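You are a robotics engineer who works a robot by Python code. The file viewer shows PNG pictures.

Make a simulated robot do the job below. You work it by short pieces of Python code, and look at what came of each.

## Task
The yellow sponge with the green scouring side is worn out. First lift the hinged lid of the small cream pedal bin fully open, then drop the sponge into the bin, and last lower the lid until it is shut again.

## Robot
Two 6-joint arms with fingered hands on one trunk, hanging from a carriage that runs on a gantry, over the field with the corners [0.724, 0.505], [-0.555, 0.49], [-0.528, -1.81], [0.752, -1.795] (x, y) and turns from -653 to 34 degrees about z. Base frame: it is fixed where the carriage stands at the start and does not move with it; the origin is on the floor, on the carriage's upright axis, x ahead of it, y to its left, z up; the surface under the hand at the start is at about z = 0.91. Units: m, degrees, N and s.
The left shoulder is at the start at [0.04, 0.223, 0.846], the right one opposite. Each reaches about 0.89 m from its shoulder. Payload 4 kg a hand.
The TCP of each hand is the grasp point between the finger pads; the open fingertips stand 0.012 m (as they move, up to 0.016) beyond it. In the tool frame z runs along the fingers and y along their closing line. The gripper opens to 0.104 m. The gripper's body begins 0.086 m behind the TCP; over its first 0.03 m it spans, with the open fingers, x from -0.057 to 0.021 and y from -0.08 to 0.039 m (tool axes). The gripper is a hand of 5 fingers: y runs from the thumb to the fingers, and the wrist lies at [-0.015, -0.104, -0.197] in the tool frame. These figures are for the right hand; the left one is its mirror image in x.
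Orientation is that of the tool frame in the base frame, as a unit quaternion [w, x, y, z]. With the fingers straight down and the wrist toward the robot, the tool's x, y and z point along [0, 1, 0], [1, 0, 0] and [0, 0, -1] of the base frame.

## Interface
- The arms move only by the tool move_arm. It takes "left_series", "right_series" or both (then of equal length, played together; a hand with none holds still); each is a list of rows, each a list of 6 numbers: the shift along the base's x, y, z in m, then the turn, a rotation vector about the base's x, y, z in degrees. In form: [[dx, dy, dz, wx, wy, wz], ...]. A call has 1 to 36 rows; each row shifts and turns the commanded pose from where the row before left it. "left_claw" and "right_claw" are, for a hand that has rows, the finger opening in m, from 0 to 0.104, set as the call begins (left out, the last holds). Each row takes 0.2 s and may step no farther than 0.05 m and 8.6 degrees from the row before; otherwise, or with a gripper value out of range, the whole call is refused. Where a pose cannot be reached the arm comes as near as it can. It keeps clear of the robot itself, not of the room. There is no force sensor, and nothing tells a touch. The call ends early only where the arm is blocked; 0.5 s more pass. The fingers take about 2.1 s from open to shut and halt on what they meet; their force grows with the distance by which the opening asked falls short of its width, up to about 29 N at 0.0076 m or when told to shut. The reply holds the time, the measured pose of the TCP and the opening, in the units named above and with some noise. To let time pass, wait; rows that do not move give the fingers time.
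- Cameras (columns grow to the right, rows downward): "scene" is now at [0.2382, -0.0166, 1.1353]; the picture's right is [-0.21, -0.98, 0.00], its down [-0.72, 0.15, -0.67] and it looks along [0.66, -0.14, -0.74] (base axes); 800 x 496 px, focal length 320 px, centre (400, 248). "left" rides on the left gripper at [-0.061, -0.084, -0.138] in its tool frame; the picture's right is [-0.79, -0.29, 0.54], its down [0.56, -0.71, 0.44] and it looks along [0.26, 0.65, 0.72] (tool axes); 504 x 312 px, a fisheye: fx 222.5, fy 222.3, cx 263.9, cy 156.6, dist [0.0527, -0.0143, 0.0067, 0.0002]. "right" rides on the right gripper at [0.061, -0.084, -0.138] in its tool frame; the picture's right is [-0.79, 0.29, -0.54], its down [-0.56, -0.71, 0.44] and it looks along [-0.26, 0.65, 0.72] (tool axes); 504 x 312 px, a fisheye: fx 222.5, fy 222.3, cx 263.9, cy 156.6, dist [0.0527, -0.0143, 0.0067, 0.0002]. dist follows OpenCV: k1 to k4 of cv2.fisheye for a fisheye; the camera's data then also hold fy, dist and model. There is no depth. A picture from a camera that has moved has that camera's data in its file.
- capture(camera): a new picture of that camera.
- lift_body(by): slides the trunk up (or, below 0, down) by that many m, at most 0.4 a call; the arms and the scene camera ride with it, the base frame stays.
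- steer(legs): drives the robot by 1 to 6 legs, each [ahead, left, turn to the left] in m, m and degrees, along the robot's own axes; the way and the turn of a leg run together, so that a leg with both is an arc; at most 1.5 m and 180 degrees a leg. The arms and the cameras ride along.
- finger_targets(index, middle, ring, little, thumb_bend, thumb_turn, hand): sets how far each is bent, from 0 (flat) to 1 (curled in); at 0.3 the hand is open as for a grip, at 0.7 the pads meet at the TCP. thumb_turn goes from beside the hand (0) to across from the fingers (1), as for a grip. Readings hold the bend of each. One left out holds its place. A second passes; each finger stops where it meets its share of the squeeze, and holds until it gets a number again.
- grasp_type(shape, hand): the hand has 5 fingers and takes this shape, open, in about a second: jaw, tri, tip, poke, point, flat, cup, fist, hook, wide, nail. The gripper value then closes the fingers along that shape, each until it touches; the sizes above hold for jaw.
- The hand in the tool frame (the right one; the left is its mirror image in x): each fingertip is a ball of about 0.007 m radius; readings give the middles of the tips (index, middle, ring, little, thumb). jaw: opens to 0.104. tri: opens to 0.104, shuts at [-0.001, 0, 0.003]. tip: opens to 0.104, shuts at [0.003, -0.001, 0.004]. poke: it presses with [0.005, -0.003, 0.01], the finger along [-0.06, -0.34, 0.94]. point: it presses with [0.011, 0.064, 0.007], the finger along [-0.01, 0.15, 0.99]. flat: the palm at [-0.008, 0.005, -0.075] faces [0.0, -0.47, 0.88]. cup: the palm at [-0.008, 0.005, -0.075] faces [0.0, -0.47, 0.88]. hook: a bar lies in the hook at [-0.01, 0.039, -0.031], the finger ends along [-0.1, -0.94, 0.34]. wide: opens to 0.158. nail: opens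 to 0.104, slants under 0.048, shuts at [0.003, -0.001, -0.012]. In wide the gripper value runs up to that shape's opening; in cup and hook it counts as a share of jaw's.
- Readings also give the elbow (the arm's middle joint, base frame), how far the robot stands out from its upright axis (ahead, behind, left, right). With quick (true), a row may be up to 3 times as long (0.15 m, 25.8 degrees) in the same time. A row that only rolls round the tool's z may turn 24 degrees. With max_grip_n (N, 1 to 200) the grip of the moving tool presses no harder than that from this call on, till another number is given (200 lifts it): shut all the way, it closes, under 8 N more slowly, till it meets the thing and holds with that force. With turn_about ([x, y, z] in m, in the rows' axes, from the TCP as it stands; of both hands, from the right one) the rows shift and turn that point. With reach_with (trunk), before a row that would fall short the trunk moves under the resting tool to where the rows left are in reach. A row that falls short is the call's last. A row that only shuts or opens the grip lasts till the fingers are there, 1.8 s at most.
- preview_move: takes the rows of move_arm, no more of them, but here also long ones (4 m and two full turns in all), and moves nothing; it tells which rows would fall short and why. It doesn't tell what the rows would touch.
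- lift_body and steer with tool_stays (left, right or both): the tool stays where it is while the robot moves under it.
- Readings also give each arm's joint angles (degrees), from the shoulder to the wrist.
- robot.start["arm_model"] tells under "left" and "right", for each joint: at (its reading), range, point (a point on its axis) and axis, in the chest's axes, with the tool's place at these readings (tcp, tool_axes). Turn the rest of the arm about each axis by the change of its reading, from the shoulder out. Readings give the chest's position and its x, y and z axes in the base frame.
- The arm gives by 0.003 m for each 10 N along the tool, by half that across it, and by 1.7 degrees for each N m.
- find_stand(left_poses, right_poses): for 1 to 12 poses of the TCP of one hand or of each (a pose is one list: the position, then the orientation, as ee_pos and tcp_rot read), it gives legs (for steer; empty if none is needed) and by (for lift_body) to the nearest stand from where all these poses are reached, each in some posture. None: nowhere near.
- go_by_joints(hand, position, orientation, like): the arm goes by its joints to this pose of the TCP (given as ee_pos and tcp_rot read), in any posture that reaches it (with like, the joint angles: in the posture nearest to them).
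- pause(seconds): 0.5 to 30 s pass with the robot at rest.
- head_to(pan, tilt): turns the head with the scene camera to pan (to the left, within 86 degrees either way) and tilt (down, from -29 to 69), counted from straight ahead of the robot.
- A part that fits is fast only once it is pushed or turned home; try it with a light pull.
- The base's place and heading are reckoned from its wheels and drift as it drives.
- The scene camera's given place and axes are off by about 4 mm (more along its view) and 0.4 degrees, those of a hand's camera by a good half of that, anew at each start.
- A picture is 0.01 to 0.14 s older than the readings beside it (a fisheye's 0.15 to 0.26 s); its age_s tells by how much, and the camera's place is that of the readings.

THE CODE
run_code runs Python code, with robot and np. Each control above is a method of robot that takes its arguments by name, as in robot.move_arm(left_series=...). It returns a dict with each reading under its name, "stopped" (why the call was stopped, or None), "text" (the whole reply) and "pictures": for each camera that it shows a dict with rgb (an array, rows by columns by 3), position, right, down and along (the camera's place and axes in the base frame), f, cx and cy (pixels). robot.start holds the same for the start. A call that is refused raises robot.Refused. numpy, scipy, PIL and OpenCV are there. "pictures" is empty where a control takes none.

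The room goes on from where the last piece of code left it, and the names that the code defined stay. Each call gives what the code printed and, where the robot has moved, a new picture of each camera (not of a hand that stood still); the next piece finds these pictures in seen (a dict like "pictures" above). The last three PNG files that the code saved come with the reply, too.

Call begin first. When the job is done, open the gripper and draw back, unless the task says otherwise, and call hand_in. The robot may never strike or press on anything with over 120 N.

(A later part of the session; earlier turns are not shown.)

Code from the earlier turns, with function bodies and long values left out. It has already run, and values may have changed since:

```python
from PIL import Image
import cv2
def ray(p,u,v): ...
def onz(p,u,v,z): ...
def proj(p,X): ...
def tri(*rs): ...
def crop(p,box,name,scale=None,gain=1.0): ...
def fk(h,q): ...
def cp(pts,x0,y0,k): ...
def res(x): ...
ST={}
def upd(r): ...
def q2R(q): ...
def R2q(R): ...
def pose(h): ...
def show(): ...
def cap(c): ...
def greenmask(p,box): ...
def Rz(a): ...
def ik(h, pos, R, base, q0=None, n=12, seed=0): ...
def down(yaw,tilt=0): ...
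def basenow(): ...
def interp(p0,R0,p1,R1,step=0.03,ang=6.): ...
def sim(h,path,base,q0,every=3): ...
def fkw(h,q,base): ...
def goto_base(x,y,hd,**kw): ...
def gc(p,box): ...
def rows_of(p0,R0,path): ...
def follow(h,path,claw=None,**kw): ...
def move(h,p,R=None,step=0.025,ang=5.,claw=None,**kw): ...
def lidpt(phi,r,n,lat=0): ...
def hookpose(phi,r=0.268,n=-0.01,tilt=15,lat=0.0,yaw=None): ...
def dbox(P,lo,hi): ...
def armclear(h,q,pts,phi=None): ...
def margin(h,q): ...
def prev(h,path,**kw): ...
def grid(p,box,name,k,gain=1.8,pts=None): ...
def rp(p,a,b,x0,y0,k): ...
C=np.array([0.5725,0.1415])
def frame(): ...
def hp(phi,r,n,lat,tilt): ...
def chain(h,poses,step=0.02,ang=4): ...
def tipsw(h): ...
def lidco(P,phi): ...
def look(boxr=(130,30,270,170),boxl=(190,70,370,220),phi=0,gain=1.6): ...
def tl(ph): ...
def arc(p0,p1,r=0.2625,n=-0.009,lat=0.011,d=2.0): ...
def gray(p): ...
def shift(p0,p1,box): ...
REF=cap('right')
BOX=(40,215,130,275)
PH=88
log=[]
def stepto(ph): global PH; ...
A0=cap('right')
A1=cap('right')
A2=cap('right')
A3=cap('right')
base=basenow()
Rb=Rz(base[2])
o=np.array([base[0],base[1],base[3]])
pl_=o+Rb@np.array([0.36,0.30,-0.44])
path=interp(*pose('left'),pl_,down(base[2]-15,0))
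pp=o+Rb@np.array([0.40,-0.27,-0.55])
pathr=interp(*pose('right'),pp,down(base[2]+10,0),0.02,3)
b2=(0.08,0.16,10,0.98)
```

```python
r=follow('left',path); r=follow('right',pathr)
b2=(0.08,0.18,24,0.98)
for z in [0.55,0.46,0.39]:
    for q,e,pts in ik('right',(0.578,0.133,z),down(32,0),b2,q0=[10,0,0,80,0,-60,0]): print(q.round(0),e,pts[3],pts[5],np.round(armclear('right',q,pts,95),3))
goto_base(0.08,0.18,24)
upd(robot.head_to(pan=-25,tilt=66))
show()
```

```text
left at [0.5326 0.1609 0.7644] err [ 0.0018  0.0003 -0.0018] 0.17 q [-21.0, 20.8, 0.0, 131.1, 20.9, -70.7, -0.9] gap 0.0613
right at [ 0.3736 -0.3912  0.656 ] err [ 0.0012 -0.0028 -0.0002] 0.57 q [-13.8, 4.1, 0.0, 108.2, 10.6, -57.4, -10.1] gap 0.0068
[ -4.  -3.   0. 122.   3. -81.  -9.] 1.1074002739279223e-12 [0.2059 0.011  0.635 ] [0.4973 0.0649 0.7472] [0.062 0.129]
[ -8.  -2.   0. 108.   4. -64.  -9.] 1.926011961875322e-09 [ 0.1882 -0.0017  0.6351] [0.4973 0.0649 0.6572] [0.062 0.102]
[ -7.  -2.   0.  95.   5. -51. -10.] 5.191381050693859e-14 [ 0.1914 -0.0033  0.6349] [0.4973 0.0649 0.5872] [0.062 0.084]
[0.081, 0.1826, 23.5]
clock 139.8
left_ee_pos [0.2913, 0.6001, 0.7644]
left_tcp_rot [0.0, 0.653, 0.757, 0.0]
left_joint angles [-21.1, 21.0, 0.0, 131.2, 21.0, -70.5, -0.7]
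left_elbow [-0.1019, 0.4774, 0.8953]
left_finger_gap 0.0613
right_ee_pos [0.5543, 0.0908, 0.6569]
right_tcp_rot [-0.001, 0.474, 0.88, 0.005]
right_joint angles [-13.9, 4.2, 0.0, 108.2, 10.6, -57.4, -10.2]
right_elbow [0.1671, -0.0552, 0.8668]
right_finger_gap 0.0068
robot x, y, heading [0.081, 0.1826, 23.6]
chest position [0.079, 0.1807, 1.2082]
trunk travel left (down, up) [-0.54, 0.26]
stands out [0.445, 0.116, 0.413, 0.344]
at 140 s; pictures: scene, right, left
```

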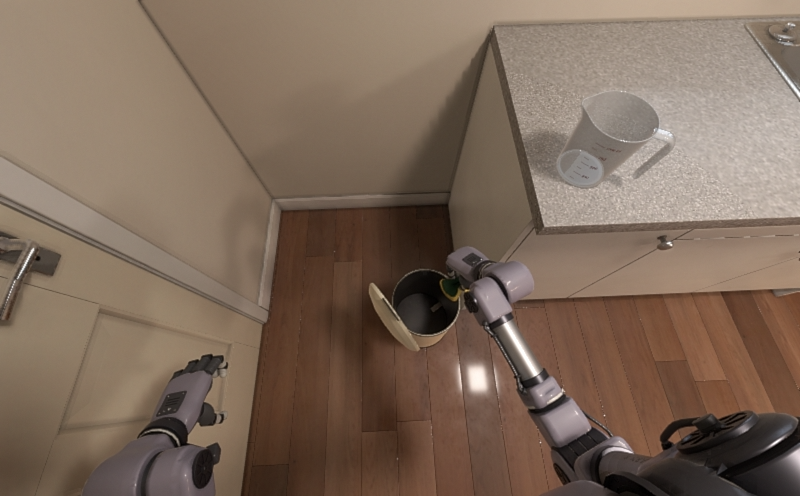

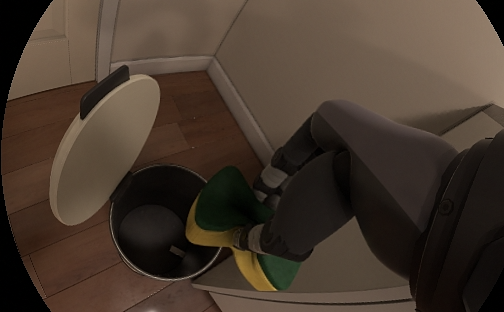

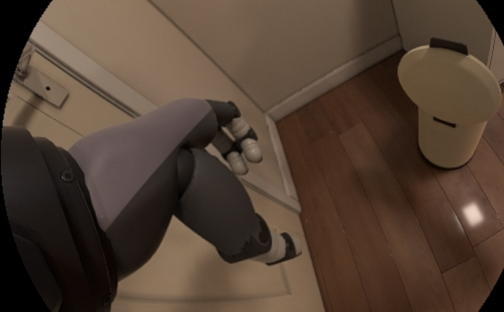

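```python
def rim(z=0.347,R=0.123): 
    t=np.radians(np.arange(0,360,15)); return np.stack([C[0]+R*np.cos(t),C[1]+R*np.sin(t),np.full(len(t),z)],1)
def lidring(phi):
    t=np.radians(np.arange(0,360,20)); return np.array([lidpt(phi,0.129+0.126*np.cos(a),0,0.126*np.sin(a)) for a in t]+[lidpt(phi,0.274,0.002,l) for l in(-.034,.034)])
M=np.vstack([rim(),lidring(95)])
Image.fromarray(grid(seen['right'],(30,50,290,300),None,3,1.6,M)).save('a.png')
Image.fromarray(grid(seen['scene'],(350,240,490,370),None,6,1.3,M)).save('b.png')
r=move('right',[0.574,0.128,0.65],down(32,0))
upd(robot.lift_body(by=-0.17)); show()
```

```text
right at [0.5742 0.1285 0.6499] err [ 0.0002  0.0005 -0.0001] 0.3 q [-8.0, -1.9, 0.0, 102.1, 4.6, -57.5, -10.7] gap 0.0068
clock 143.4
left_ee_pos [0.2922, 0.5995, 0.5953]
left_tcp_rot [0.001, 0.653, 0.757, 0.001]
left_joint angles [-21.1, 20.9, 0.0, 131.0, 20.9, -70.4, -0.9]
left_elbow [-0.1027, 0.4768, 0.7292]
left_finger_gap 0.0613
right_ee_pos [0.5736, 0.1282, 0.4805]
right_tcp_rot [0.0, 0.483, 0.876, 0.002]
right_joint angles [-8.1, -1.9, 0.0, 102.0, 4.6, -57.2, -10.7]
right_elbow [0.1839, -0.0047, 0.6956]
right_finger_gap 0.0068
robot x, y, heading [0.081, 0.1826, 23.6]
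chest position [0.0807, 0.1791, 1.0396]
trunk travel left (down, up) [-0.37, 0.43]
stands out [0.478, 0.116, 0.412, 0.314]
at 143 s; pictures: scene, right, left, a.png, b.png
```

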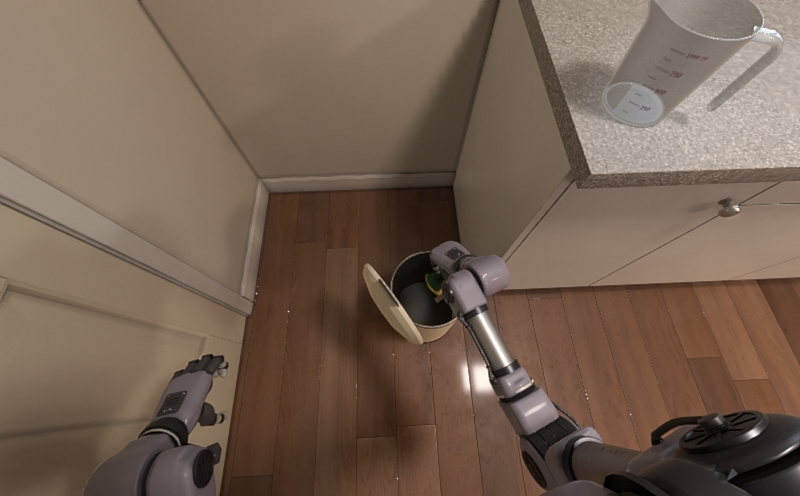

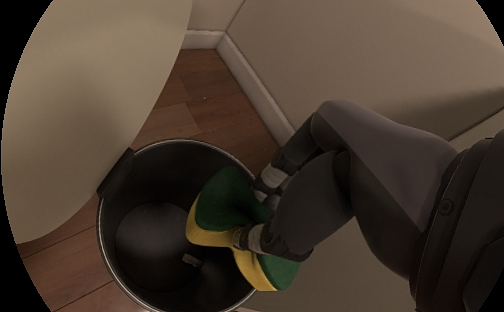

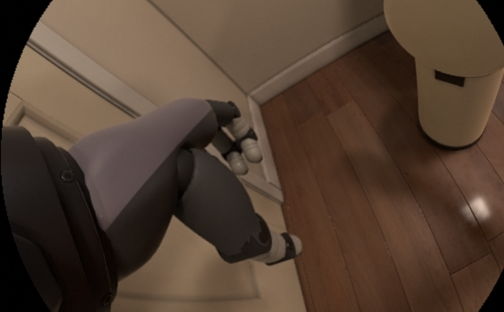

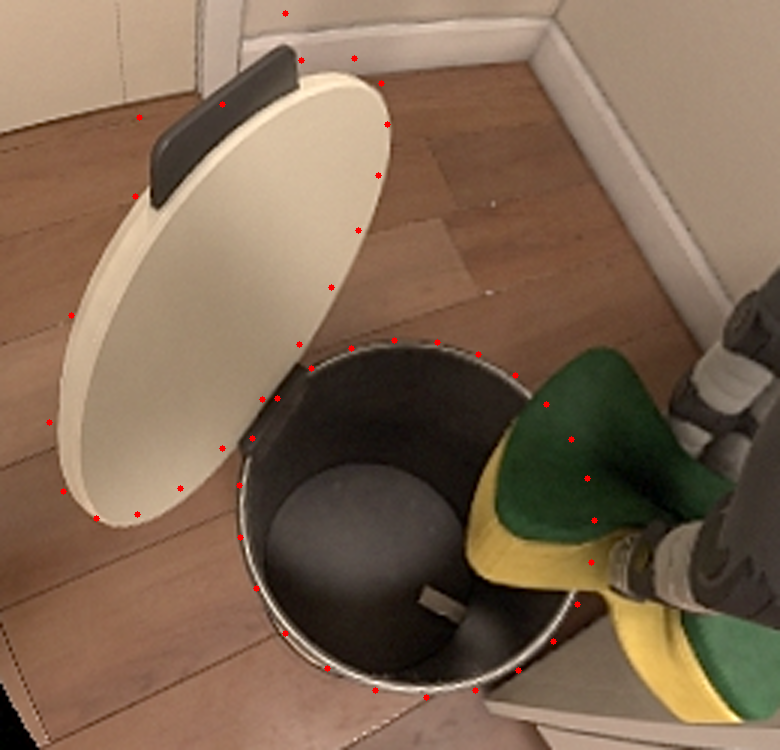

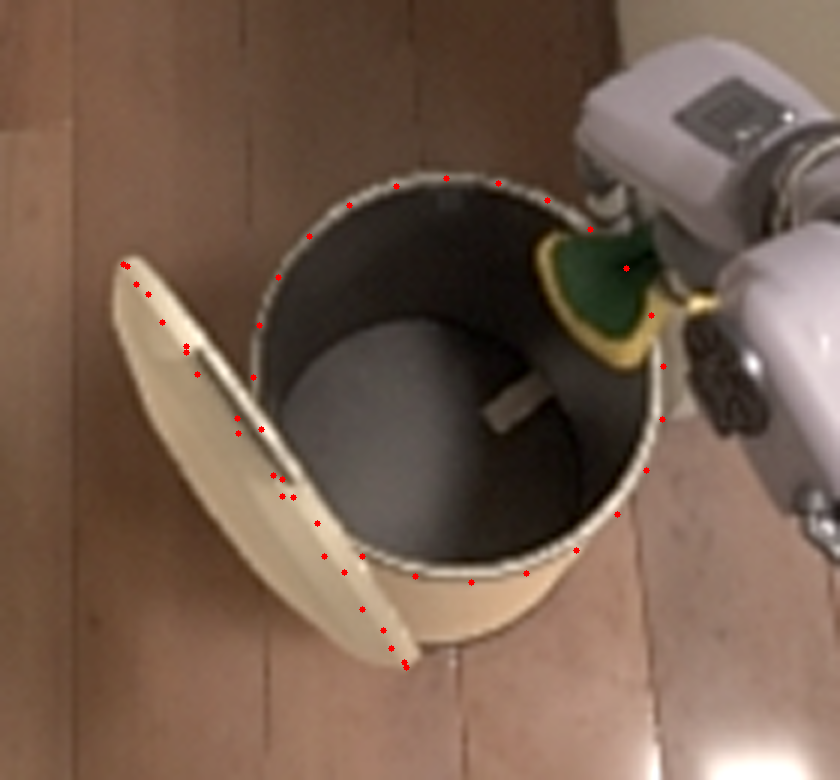

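```python
ps=cap('scene'); pr=cap('right'); pl=cap('left')
Image.fromarray(grid(ps,(350,240,490,370),None,6,1.3,M)).save('a.png')
Image.fromarray(grid(pr,(0,0,290,312),None,3,1.6,M)).save('b.png')
Image.fromarray(np.hstack([grid(A3,(20,0,120,100),None,6,1.3,lidring(95)),grid(A0,(20,0,120,100),None,6,1.3,lidring(95))])).save('c.png')
```

```text
at 143 s; pictures: a.png, b.png, c.png
```

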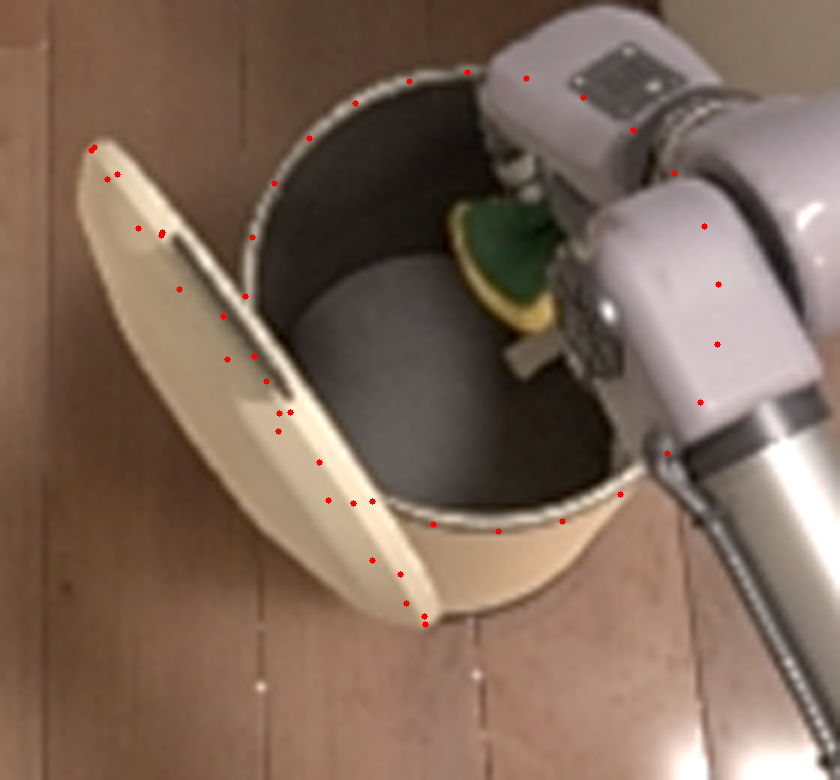

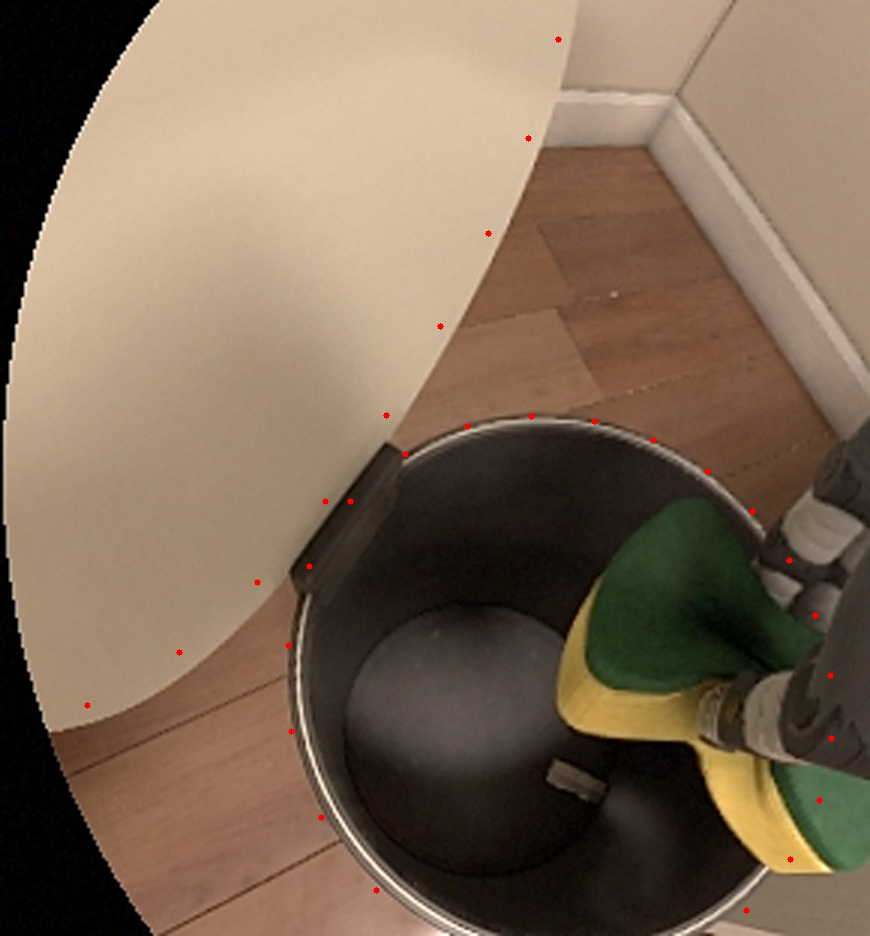

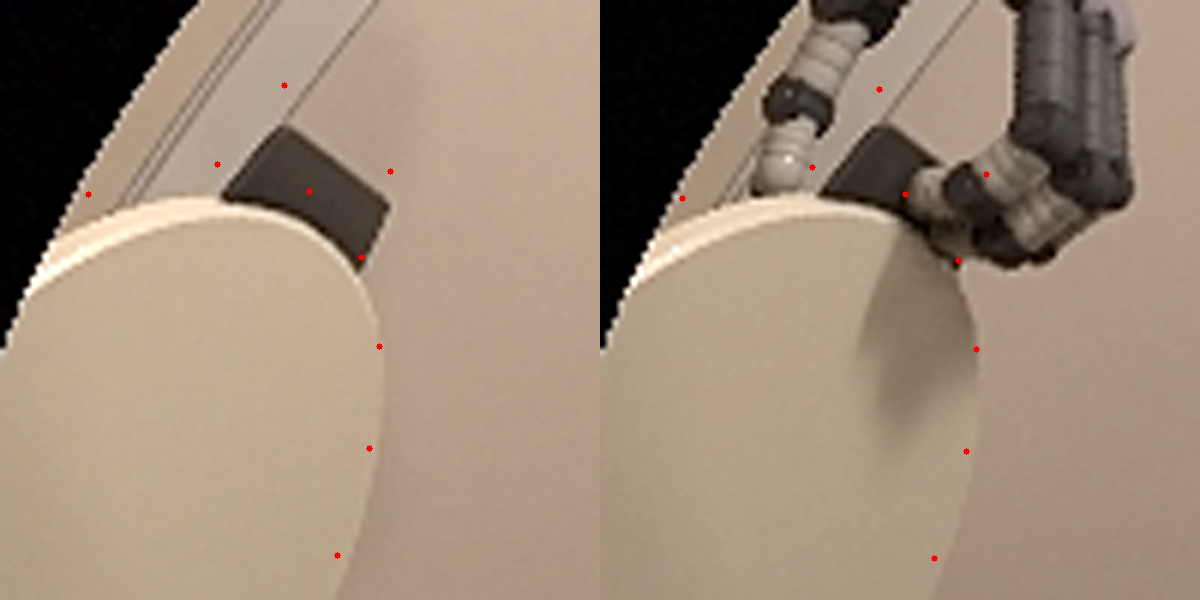

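```python
path=interp(*pose('right'),np.array([0.579,0.139,0.355]),down(32,0),0.015); prev('right',path)
r=follow('right',path)
Image.fromarray(grid(cap('right'),(0,0,504,312),None,2,1.5)).save('a.png')
if np.linalg.norm(pose('right')[0]-path[-1][0])<0.008:
    for g in [0.025,0.045,0.07,0.09]:
        r=upd(robot.move_arm(right_series=[[0]*6]*3,right_claw=g)); print(ST['right_finger_gap'],ST['right_bend'])
    upd(robot.pause(seconds=1))
```

```text
every row is in reach
right fingertips at the last pose, as now bent (base frame): [[0.577, 0.145, 0.351], [0.584, 0.131, 0.35], [0.595, 0.119, 0.353], [0.603, 0.103, 0.367], [0.55, 0.122, 0.352]]
right at [0.579  0.1393 0.354 ] err [ 0.      0.0003 -0.001 ] 0.22 q [-0.9, -2.3, 0.0, 70.8, 5.5, -33.5, -12.8] gap 0.0068
0.0267 [0.57, 0.58, 0.58, 0.62, 0.62, 1.0]
0.0411 [0.55, 0.54, 0.55, 0.57, 0.54, 1.0]
0.0708 [0.43, 0.43, 0.43, 0.44, 0.43, 0.99]
0.0904 [0.35, 0.36, 0.36, 0.36, 0.35, 0.98]
at 153 s; pictures: scene, right, a.png
```

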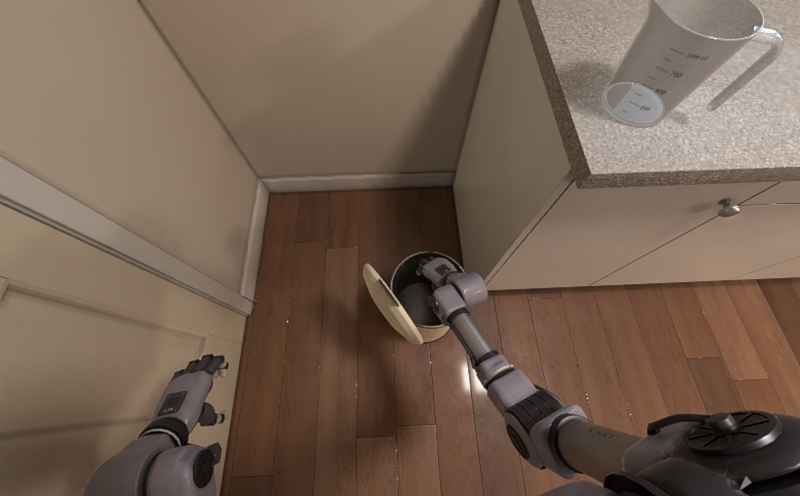

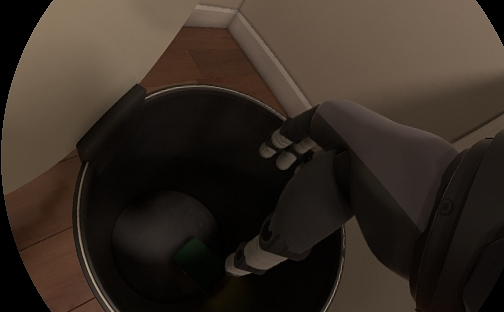

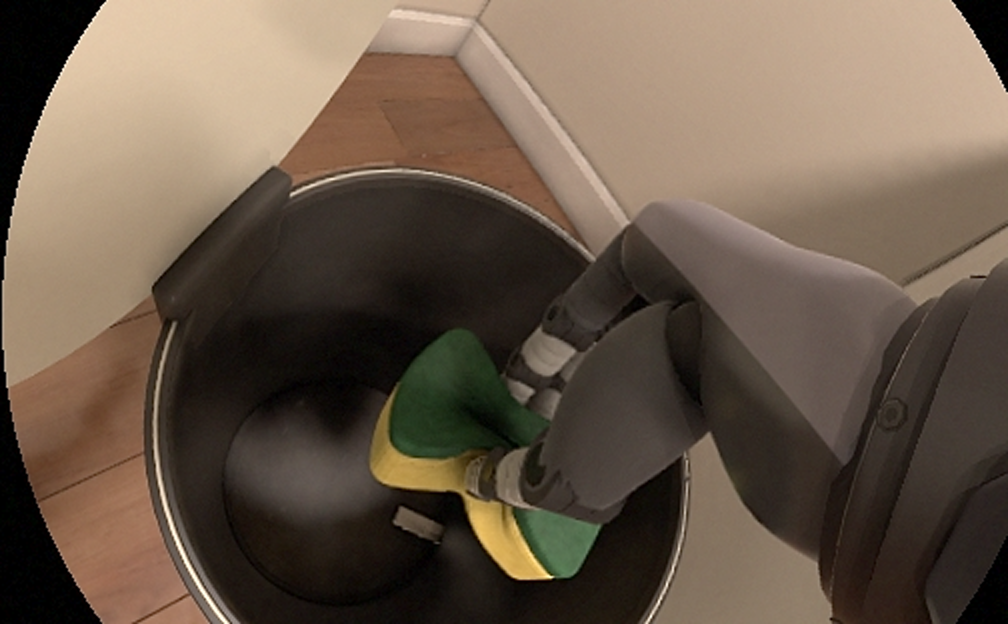

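```python
r=move('right',[0.574,0.128,0.48],down(32,0),step=0.02)
upd(robot.lift_body(by=0.17))
base=basenow(); Rb=Rz(base[2]); o=np.array([base[0],base[1],base[3]])
r=move('right',o+Rb@np.array([0.35,-0.28,-0.55]),down(base[2]+10,0),claw=0.05)
Image.fromarray(grid(cap('scene'),(350,240,490,370),None,6,2.2)).save('a.png')
upd(robot.steer(legs=[[0,0,-20-ST['robot x, y, heading'][2]]]))
goto_base(0.089,0.0006,-20)
upd(robot.head_to(pan=25,tilt=65)); show()
```

```text
right at [0.5742 0.1283 0.4813] err [0.0002 0.0003 0.0013] 0.22 q [-8.0, -2.0, 0.0, 101.9, 4.1, -57.4, -10.3] gap 0.0904
right at [0.5109 0.0646 0.6601] err [-0.0008  0.0013  0.0027] 0.35 q [-22.4, 6.5, 0.0, 115.2, 11.5, -56.2, -8.8] gap 0.0518
[0.0903, -0.0025, -19.9]
clock 164.1
left_ee_pos [0.5327, 0.1585, 0.7657]
left_tcp_rot [-0.001, 0.887, 0.463, 0.0]
left_joint angles [-21.1, 21.0, 0.0, 131.2, 21.0, -70.5, -0.7]
left_elbow [0.1628, 0.3393, 0.8982]
left_finger_gap 0.0613
right_ee_pos [0.3254, -0.3822, 0.6595]
right_tcp_rot [-0.001, 0.765, 0.644, 0.001]
right_joint angles [-22.3, 6.4, 0.0, 115.1, 11.5, -56.3, -8.8]
right_elbow [-0.0541, -0.2229, 0.8821]
right_finger_gap 0.0504
robot x, y, heading [0.0904, -0.003, -20.0]
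chest position [0.0904, 0.0006, 1.2073]
trunk travel left (down, up) [-0.54, 0.26]
stands out [0.441, 0.119, 0.413, 0.35]
at 164 s; pictures: scene, right, left, a.png
```

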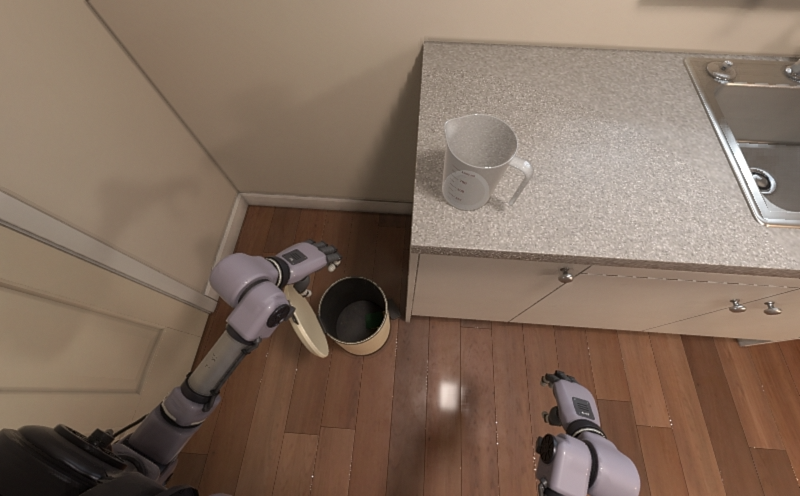

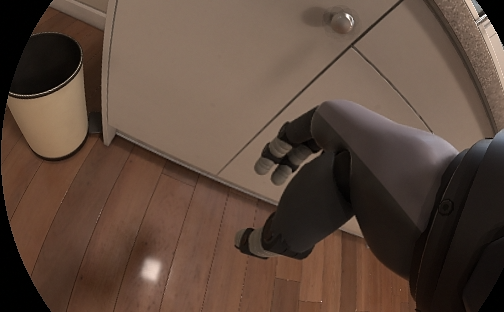

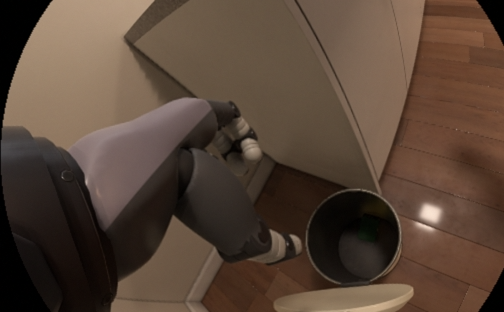

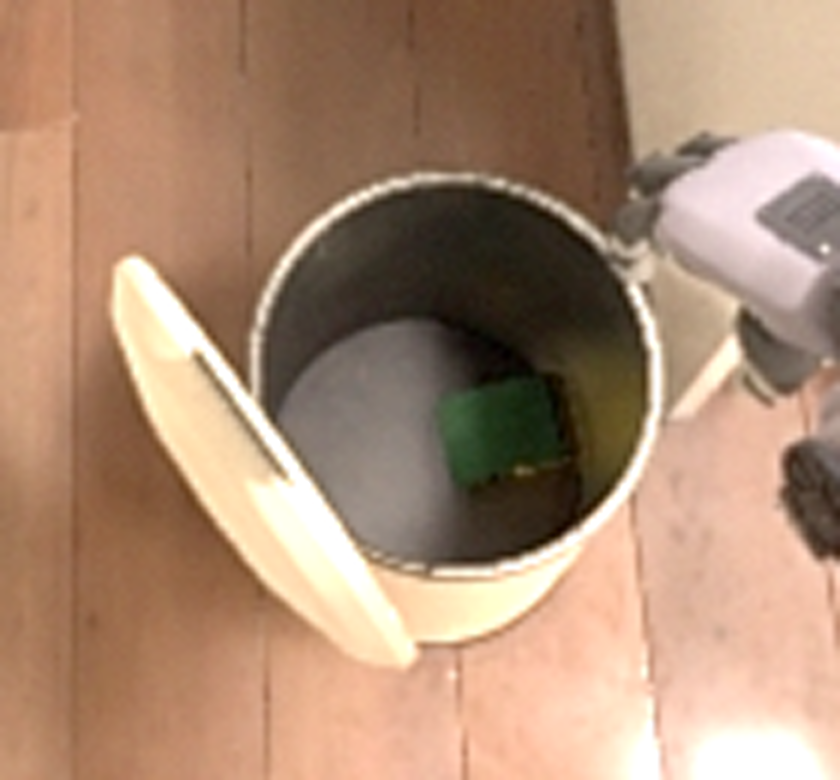

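```python
pathr=chain('right',[(np.array([0.372,-0.388,0.656]),down(-10,0)),(np.array([0.505,-0.143,0.585]),down(30,-50))],0.02,3); prev('right',pathr)
r=follow('right',pathr)
path=chain('left',[hp(93,0.37,-0.014,0.011,tl(93)),hp(93,0.305,-0.014,0.011,tl(93))],0.012,3); prev('left',path)
r=follow('left',path)
pr=cap('right');pl=cap('left');T=tipsw('left'); print(lidco(T,95))
Image.fromarray(grid(pr,(0,0,200,280),None,3,1.5,np.vstack([T,lidring(95),rim()]))).save('a.png')
Image.fromarray(grid(pl,(150,90,430,310),None,3,1.3,np.vstack([T,lidring(95)]))).save('b.png')
```

```text
every row is in reach
right fingertips at the last pose, as now bent (base frame): [[0.52, -0.124, 0.608], [0.529, -0.139, 0.608], [0.537, -0.157, 0.611], [0.539, -0.18, 0.619], [0.487, -0.152, 0.559]]
right at [ 0.5035 -0.1417  0.5846] err [-0.0015  0.0013 -0.0004] 0.27 q [3.0, -3.4, 0.0, 56.3, 107.7, -52.7, -126.8] gap 0.0504
every row is in reach
left fingertips at the last pose, as now bent (base frame): [[0.493, 0.245, 0.656], [0.511, 0.252, 0.65], [0.523, 0.268, 0.656], [0.533, 0.288, 0.67], [0.457, 0.31, 0.635]]
left at [0.4816 0.2758 0.6398] err [-0.0006 -0.0013  0.0006] 0.11 q [-37.8, 45.7, 0.0, 110.0, 62.2, -32.5, -37.2] gap 0.0613
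[[ 0.3043 -0.0253 -0.0091]
 [ 0.2984 -0.0303  0.0099]
 [ 0.3048 -0.024   0.0287]
 [ 0.3194 -0.0147  0.0474]
 [ 0.2898  0.0489 -0.0034]]
at 174 s; pictures: scene, right, left, a.png, b.png
```

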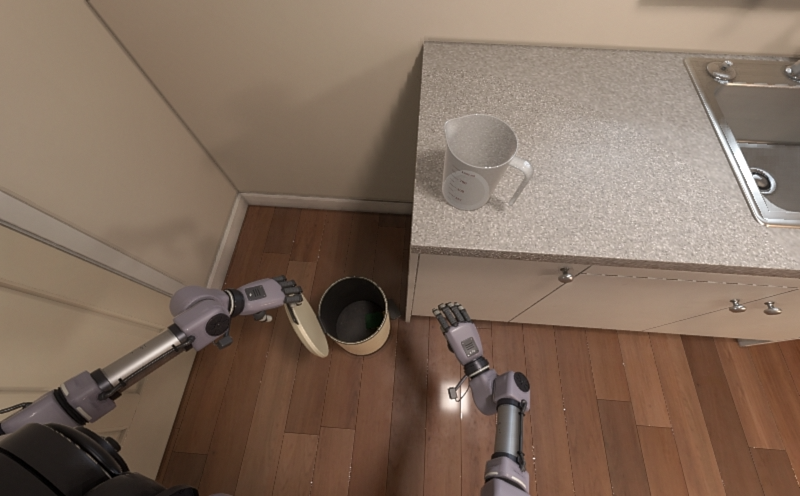

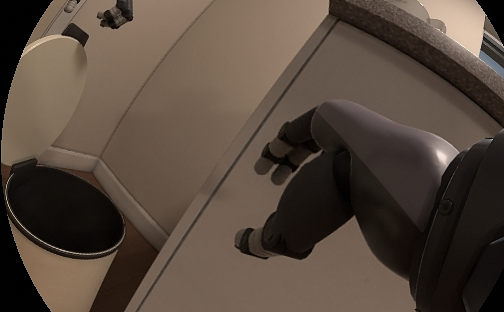

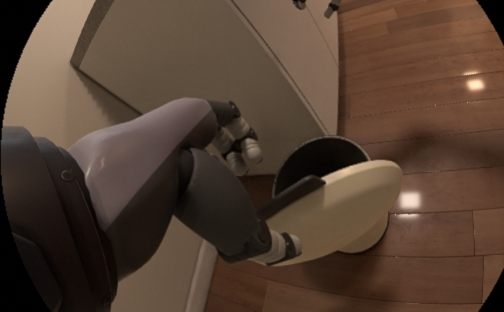

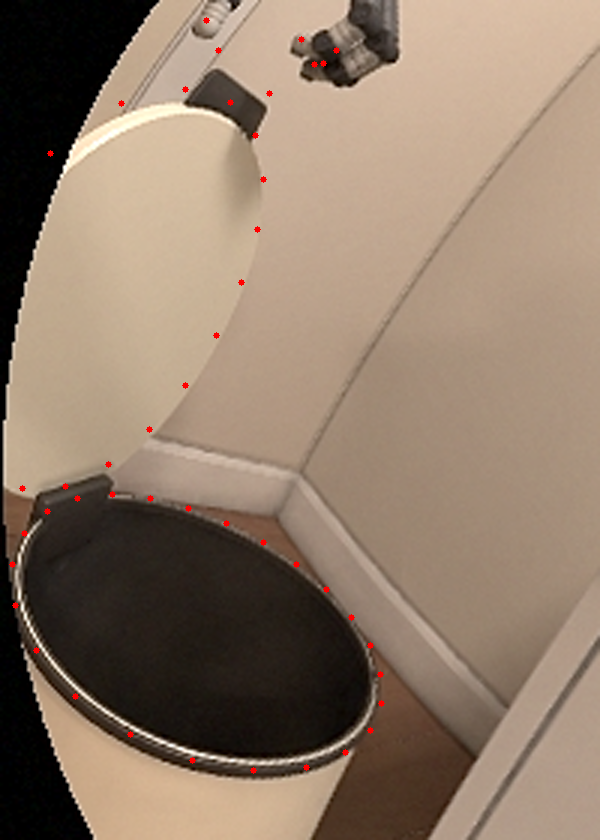

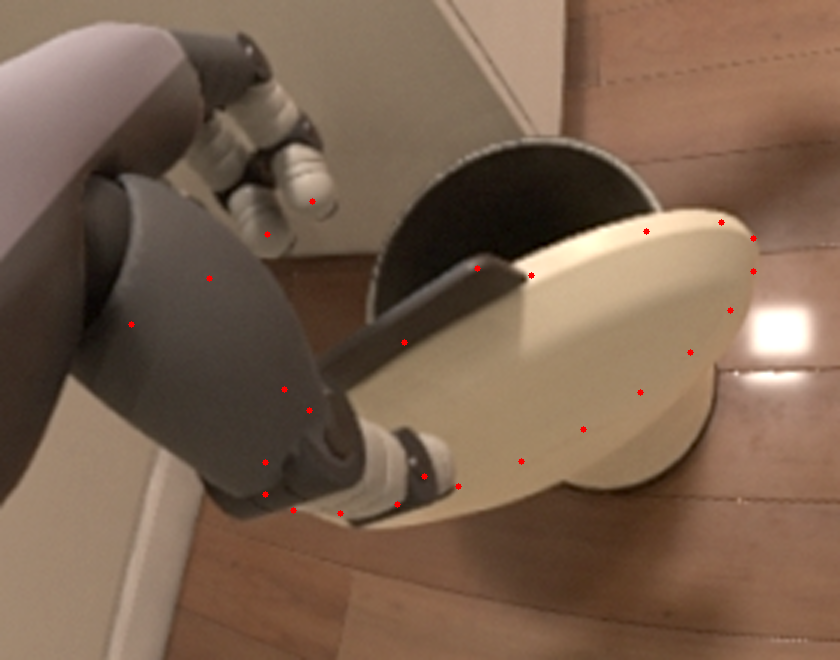

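```python
r=follow('left',chain('left',[hp(93,0.256,-0.012,0.011,tl(93))],0.008,3))
r=upd(robot.finger_targets(hand='left',thumb_bend=0.58)); print(ST['left_bend'],lidco(tipsw('left'),95))
Image.fromarray(grid(cap('left'),(150,90,430,310),None,3,1.3,tipsw('left'))).save('c.png')
r=follow('left',arc(93,74,r=0.256,d=1.0))
upd(robot.pause(seconds=1)); print(ST['left_bend'])
_=look(boxr=(0,0,200,200),boxl=(150,90,430,310),phi=74)
```

```text
left at [0.4823 0.2779 0.5898] err [-0.0003  0.0013 -0.0004] 0.11 q [-31.0, 37.4, 0.0, 99.8, 66.2, -36.1, -50.4] gap 0.0613
[0.59, 0.53, 0.58, 0.67, 0.55, 0.99] [[ 0.255  -0.0204 -0.0074]
 [ 0.249  -0.0255  0.0115]
 [ 0.2554 -0.0193  0.0304]
 [ 0.27   -0.0102  0.0491]
 [ 0.2402  0.0392 -0.0013]]
left at [0.5272 0.2106 0.5792] err [ 0.0002 -0.0001 -0.0004] 0.26 q [-17.5, 23.7, 0.0, 95.8, 47.5, -49.9, -44.8] gap 0.0466
[0.59, 0.53, 0.58, 0.67, 0.56, 0.99]
[[ 0.2551 -0.0093 -0.0064]
 [ 0.2509 -0.0157  0.0126]
 [ 0.2553 -0.0078  0.0314]
 [ 0.2665  0.0055  0.05  ]
 [ 0.2233  0.0439  0.0004]]
at 182 s; pictures: scene, left, c.png, a.png, b.png
```

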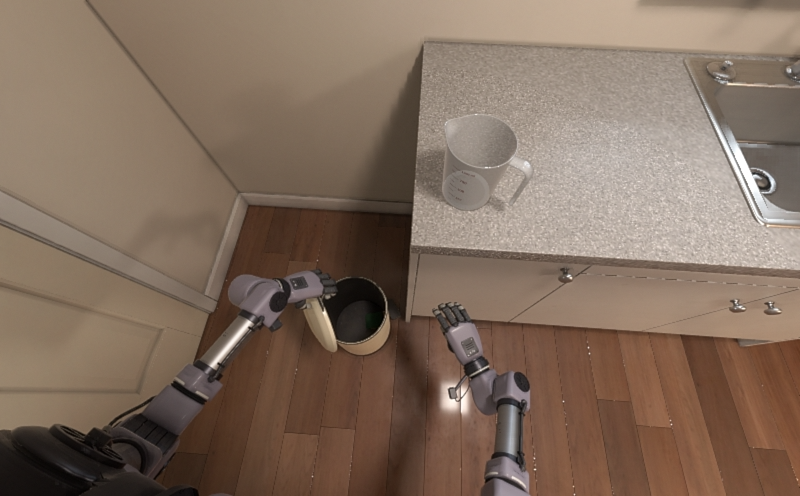

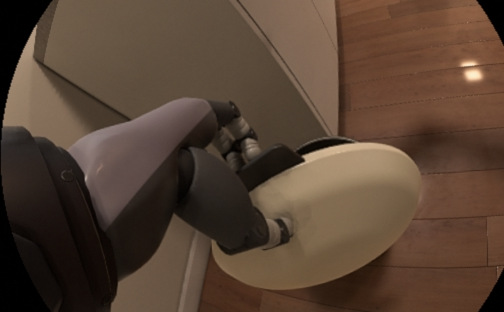

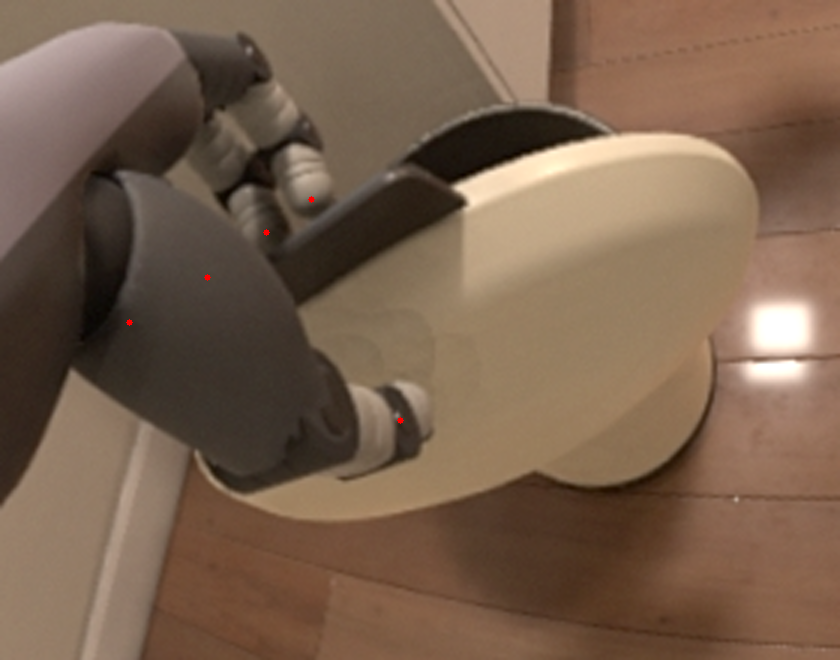

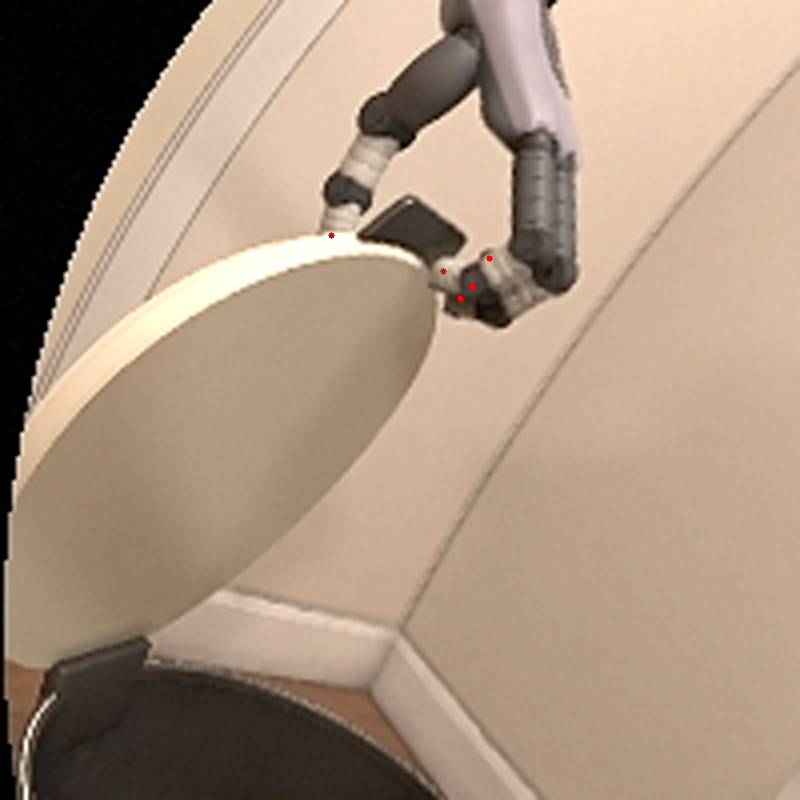

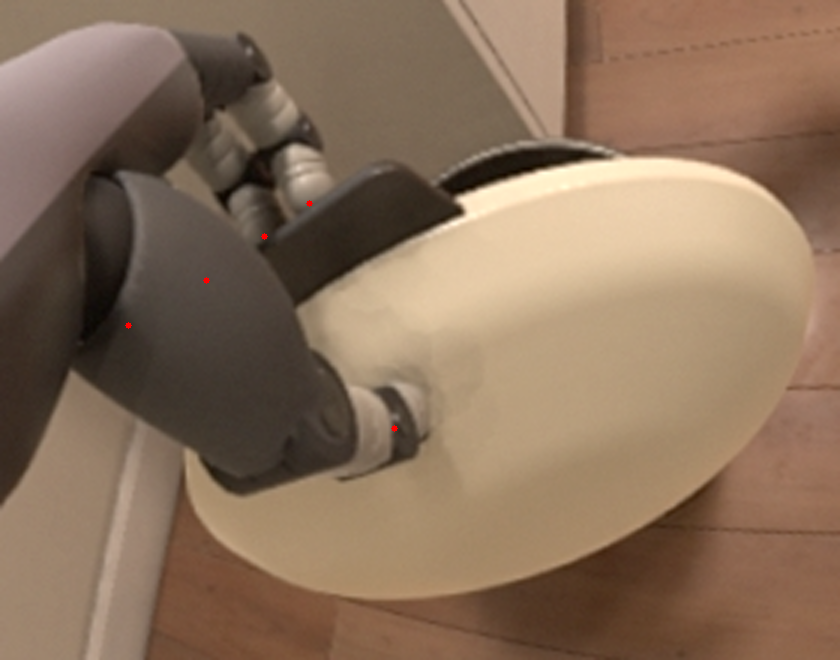

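```python
r=follow('left',arc(74,66,r=0.256,d=1.0))
r=upd(robot.finger_targets(hand='left',thumb_bend=0.49)); print(ST['left_bend'],lidco(tipsw('left')[4],66))
r=follow('left',arc(66,58,r=0.256,d=1.0))
r=upd(robot.lift_body(by=-0.12,tool_stays='left')); print(ST['left_ee_pos'],ST['left_joint angles'],ST['chest position'],ST['right_ee_pos'])
_=look(boxr=(60,0,260,200),boxl=(150,90,450,312),phi=58)
```

```text
left at [0.5437 0.1824 0.5662] err [-0.0016 -0.0011 -0.001 ] 0.29 q [-11.4, 17.8, 0.0, 90.9, 41.3, -53.7, -45.3] gap 0.0466
[0.59, 0.53, 0.58, 0.67, 0.52, 0.98] [[ 0.2137  0.047  -0.0031]]
left at [0.5632 0.1581 0.5506] err [ 0.0008 -0.0001  0.0004] 0.43 q [-5.4, 13.2, 0.0, 83.8, 36.6, -54.4, -47.4] gap 0.0562
[0.5624, 0.1578, 0.5511] [-10.5, 19.3, 0.0, 108.7, 35.4, -69.4, -32.2] [0.0905, -0.0008, 1.0885] [0.5034, -0.1435, 0.4654]
[[ 0.2563 -0.009  -0.0084]
 [ 0.2538 -0.0163  0.0106]
 [ 0.2556 -0.0078  0.0298]
 [ 0.2646  0.0076  0.0481]
 [ 0.2093  0.0426 -0.0012]]
at 189 s; pictures: scene, right, left, a.png, b.png
```

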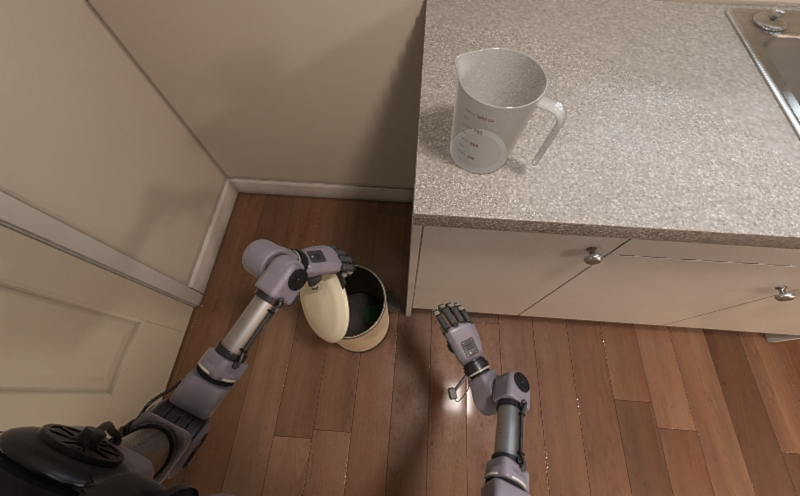

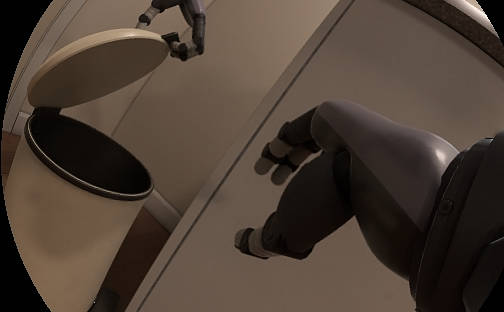

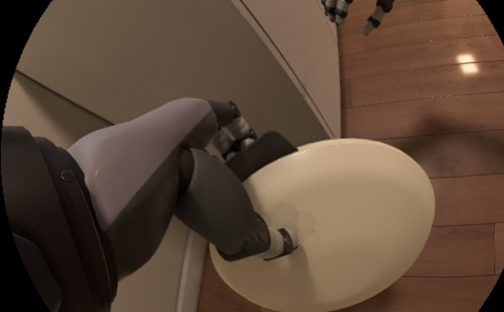

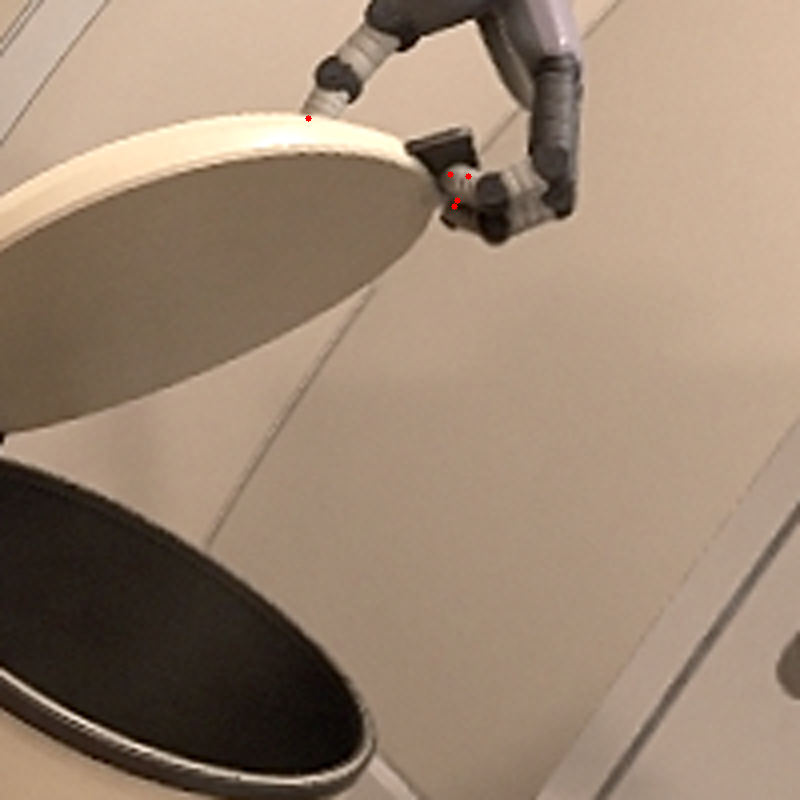

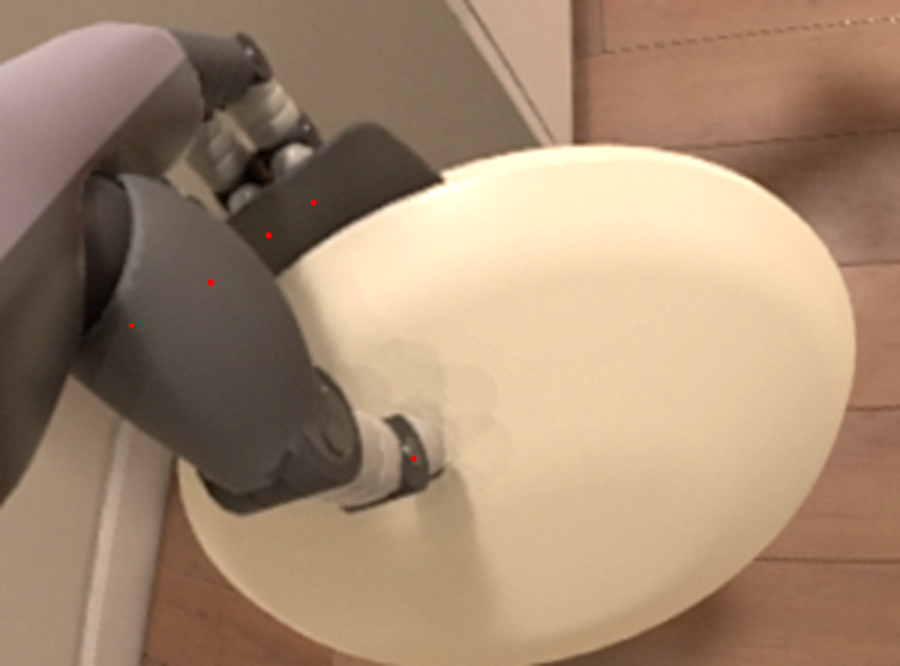

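```python
for kw in [dict(thumb_bend=0.3),dict(thumb_turn=0.5),dict(thumb_turn=0.13),dict(thumb_bend=0.72)]:
    r=upd(robot.finger_targets(hand='left',**kw)); print(kw,ST['left_bend'],ST['left_fingertips'][0],ST['left_fingertips'][4],lidco(tipsw('left')[4],58))
r=follow('left',arc(58,48,r=0.256,d=1.0))
Image.fromarray(grid(cap('right'),(60,0,260,200),None,4,1.5,tipsw('left'))).save('c.png')
r=follow('left',arc(48,34,r=0.257,d=1.0))
r=upd(robot.lift_body(by=-0.13,tool_stays='left')); print(ST['left_ee_pos'],ST['left_joint angles'],ST['chest position'],ST['right_ee_pos'])
_=look(boxr=(150,0,290,140),phi=34)
```

```text
{'thumb_bend': 0.3} [0.59, 0.53, 0.57, 0.67, 0.33, 0.96] [-0.0089, 0.0324, -0.0155] [-0.0033, -0.0593, 0.0019] [[ 0.1991  0.0647 -0.0023]]
{'thumb_turn': 0.5} [0.59, 0.53, 0.57, 0.67, 0.34, 0.56] [-0.0089, 0.0324, -0.0155] [-0.062, -0.0579, -0.0147] [[ 0.2141  0.071  -0.0612]]
{'thumb_turn': 0.13} [0.59, 0.53, 0.57, 0.67, 0.33, 0.13] [-0.0089, 0.0324, -0.0155] [-0.1025, -0.0377, -0.0622] [[ 0.2652  0.0746 -0.102 ]]
{'thumb_bend': 0.72} [0.59, 0.53, 0.57, 0.67, 0.74, 0.13] [-0.0089, 0.0324, -0.0155] [-0.0851, 0.0107, -0.0464] [[ 0.2732  0.0242 -0.0847]]
left at [0.5826 0.1304 0.5237] err [0.001  0.0006 0.0004] 0.4 q [-3.8, 11.9, 0.0, 99.3, 29.2, -70.5, -36.1] gap 0.069
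left at [0.6026 0.0977 0.4763] err [-0.0011  0.0007 -0.0007] 0.31 q [4.2, 5.1, 0.0, 83.4, 22.5, -66.2, -41.1] gap 0.069
[0.6031, 0.0976, 0.477] [3.9, 7.4, 0.0, 107.3, 22.6, -88.0, -31.6] [0.0892, -0.0, 0.958] [0.5023, -0.1415, 0.3348]
[[ 0.2558 -0.0088 -0.0083]
 [ 0.2558 -0.0166  0.0107]
 [ 0.2547 -0.0081  0.0299]
 [ 0.258   0.0094  0.0482]
 [ 0.2612  0.0286 -0.0844]]
at 202 s; pictures: scene, right, left, c.png, a.png, b.png
```

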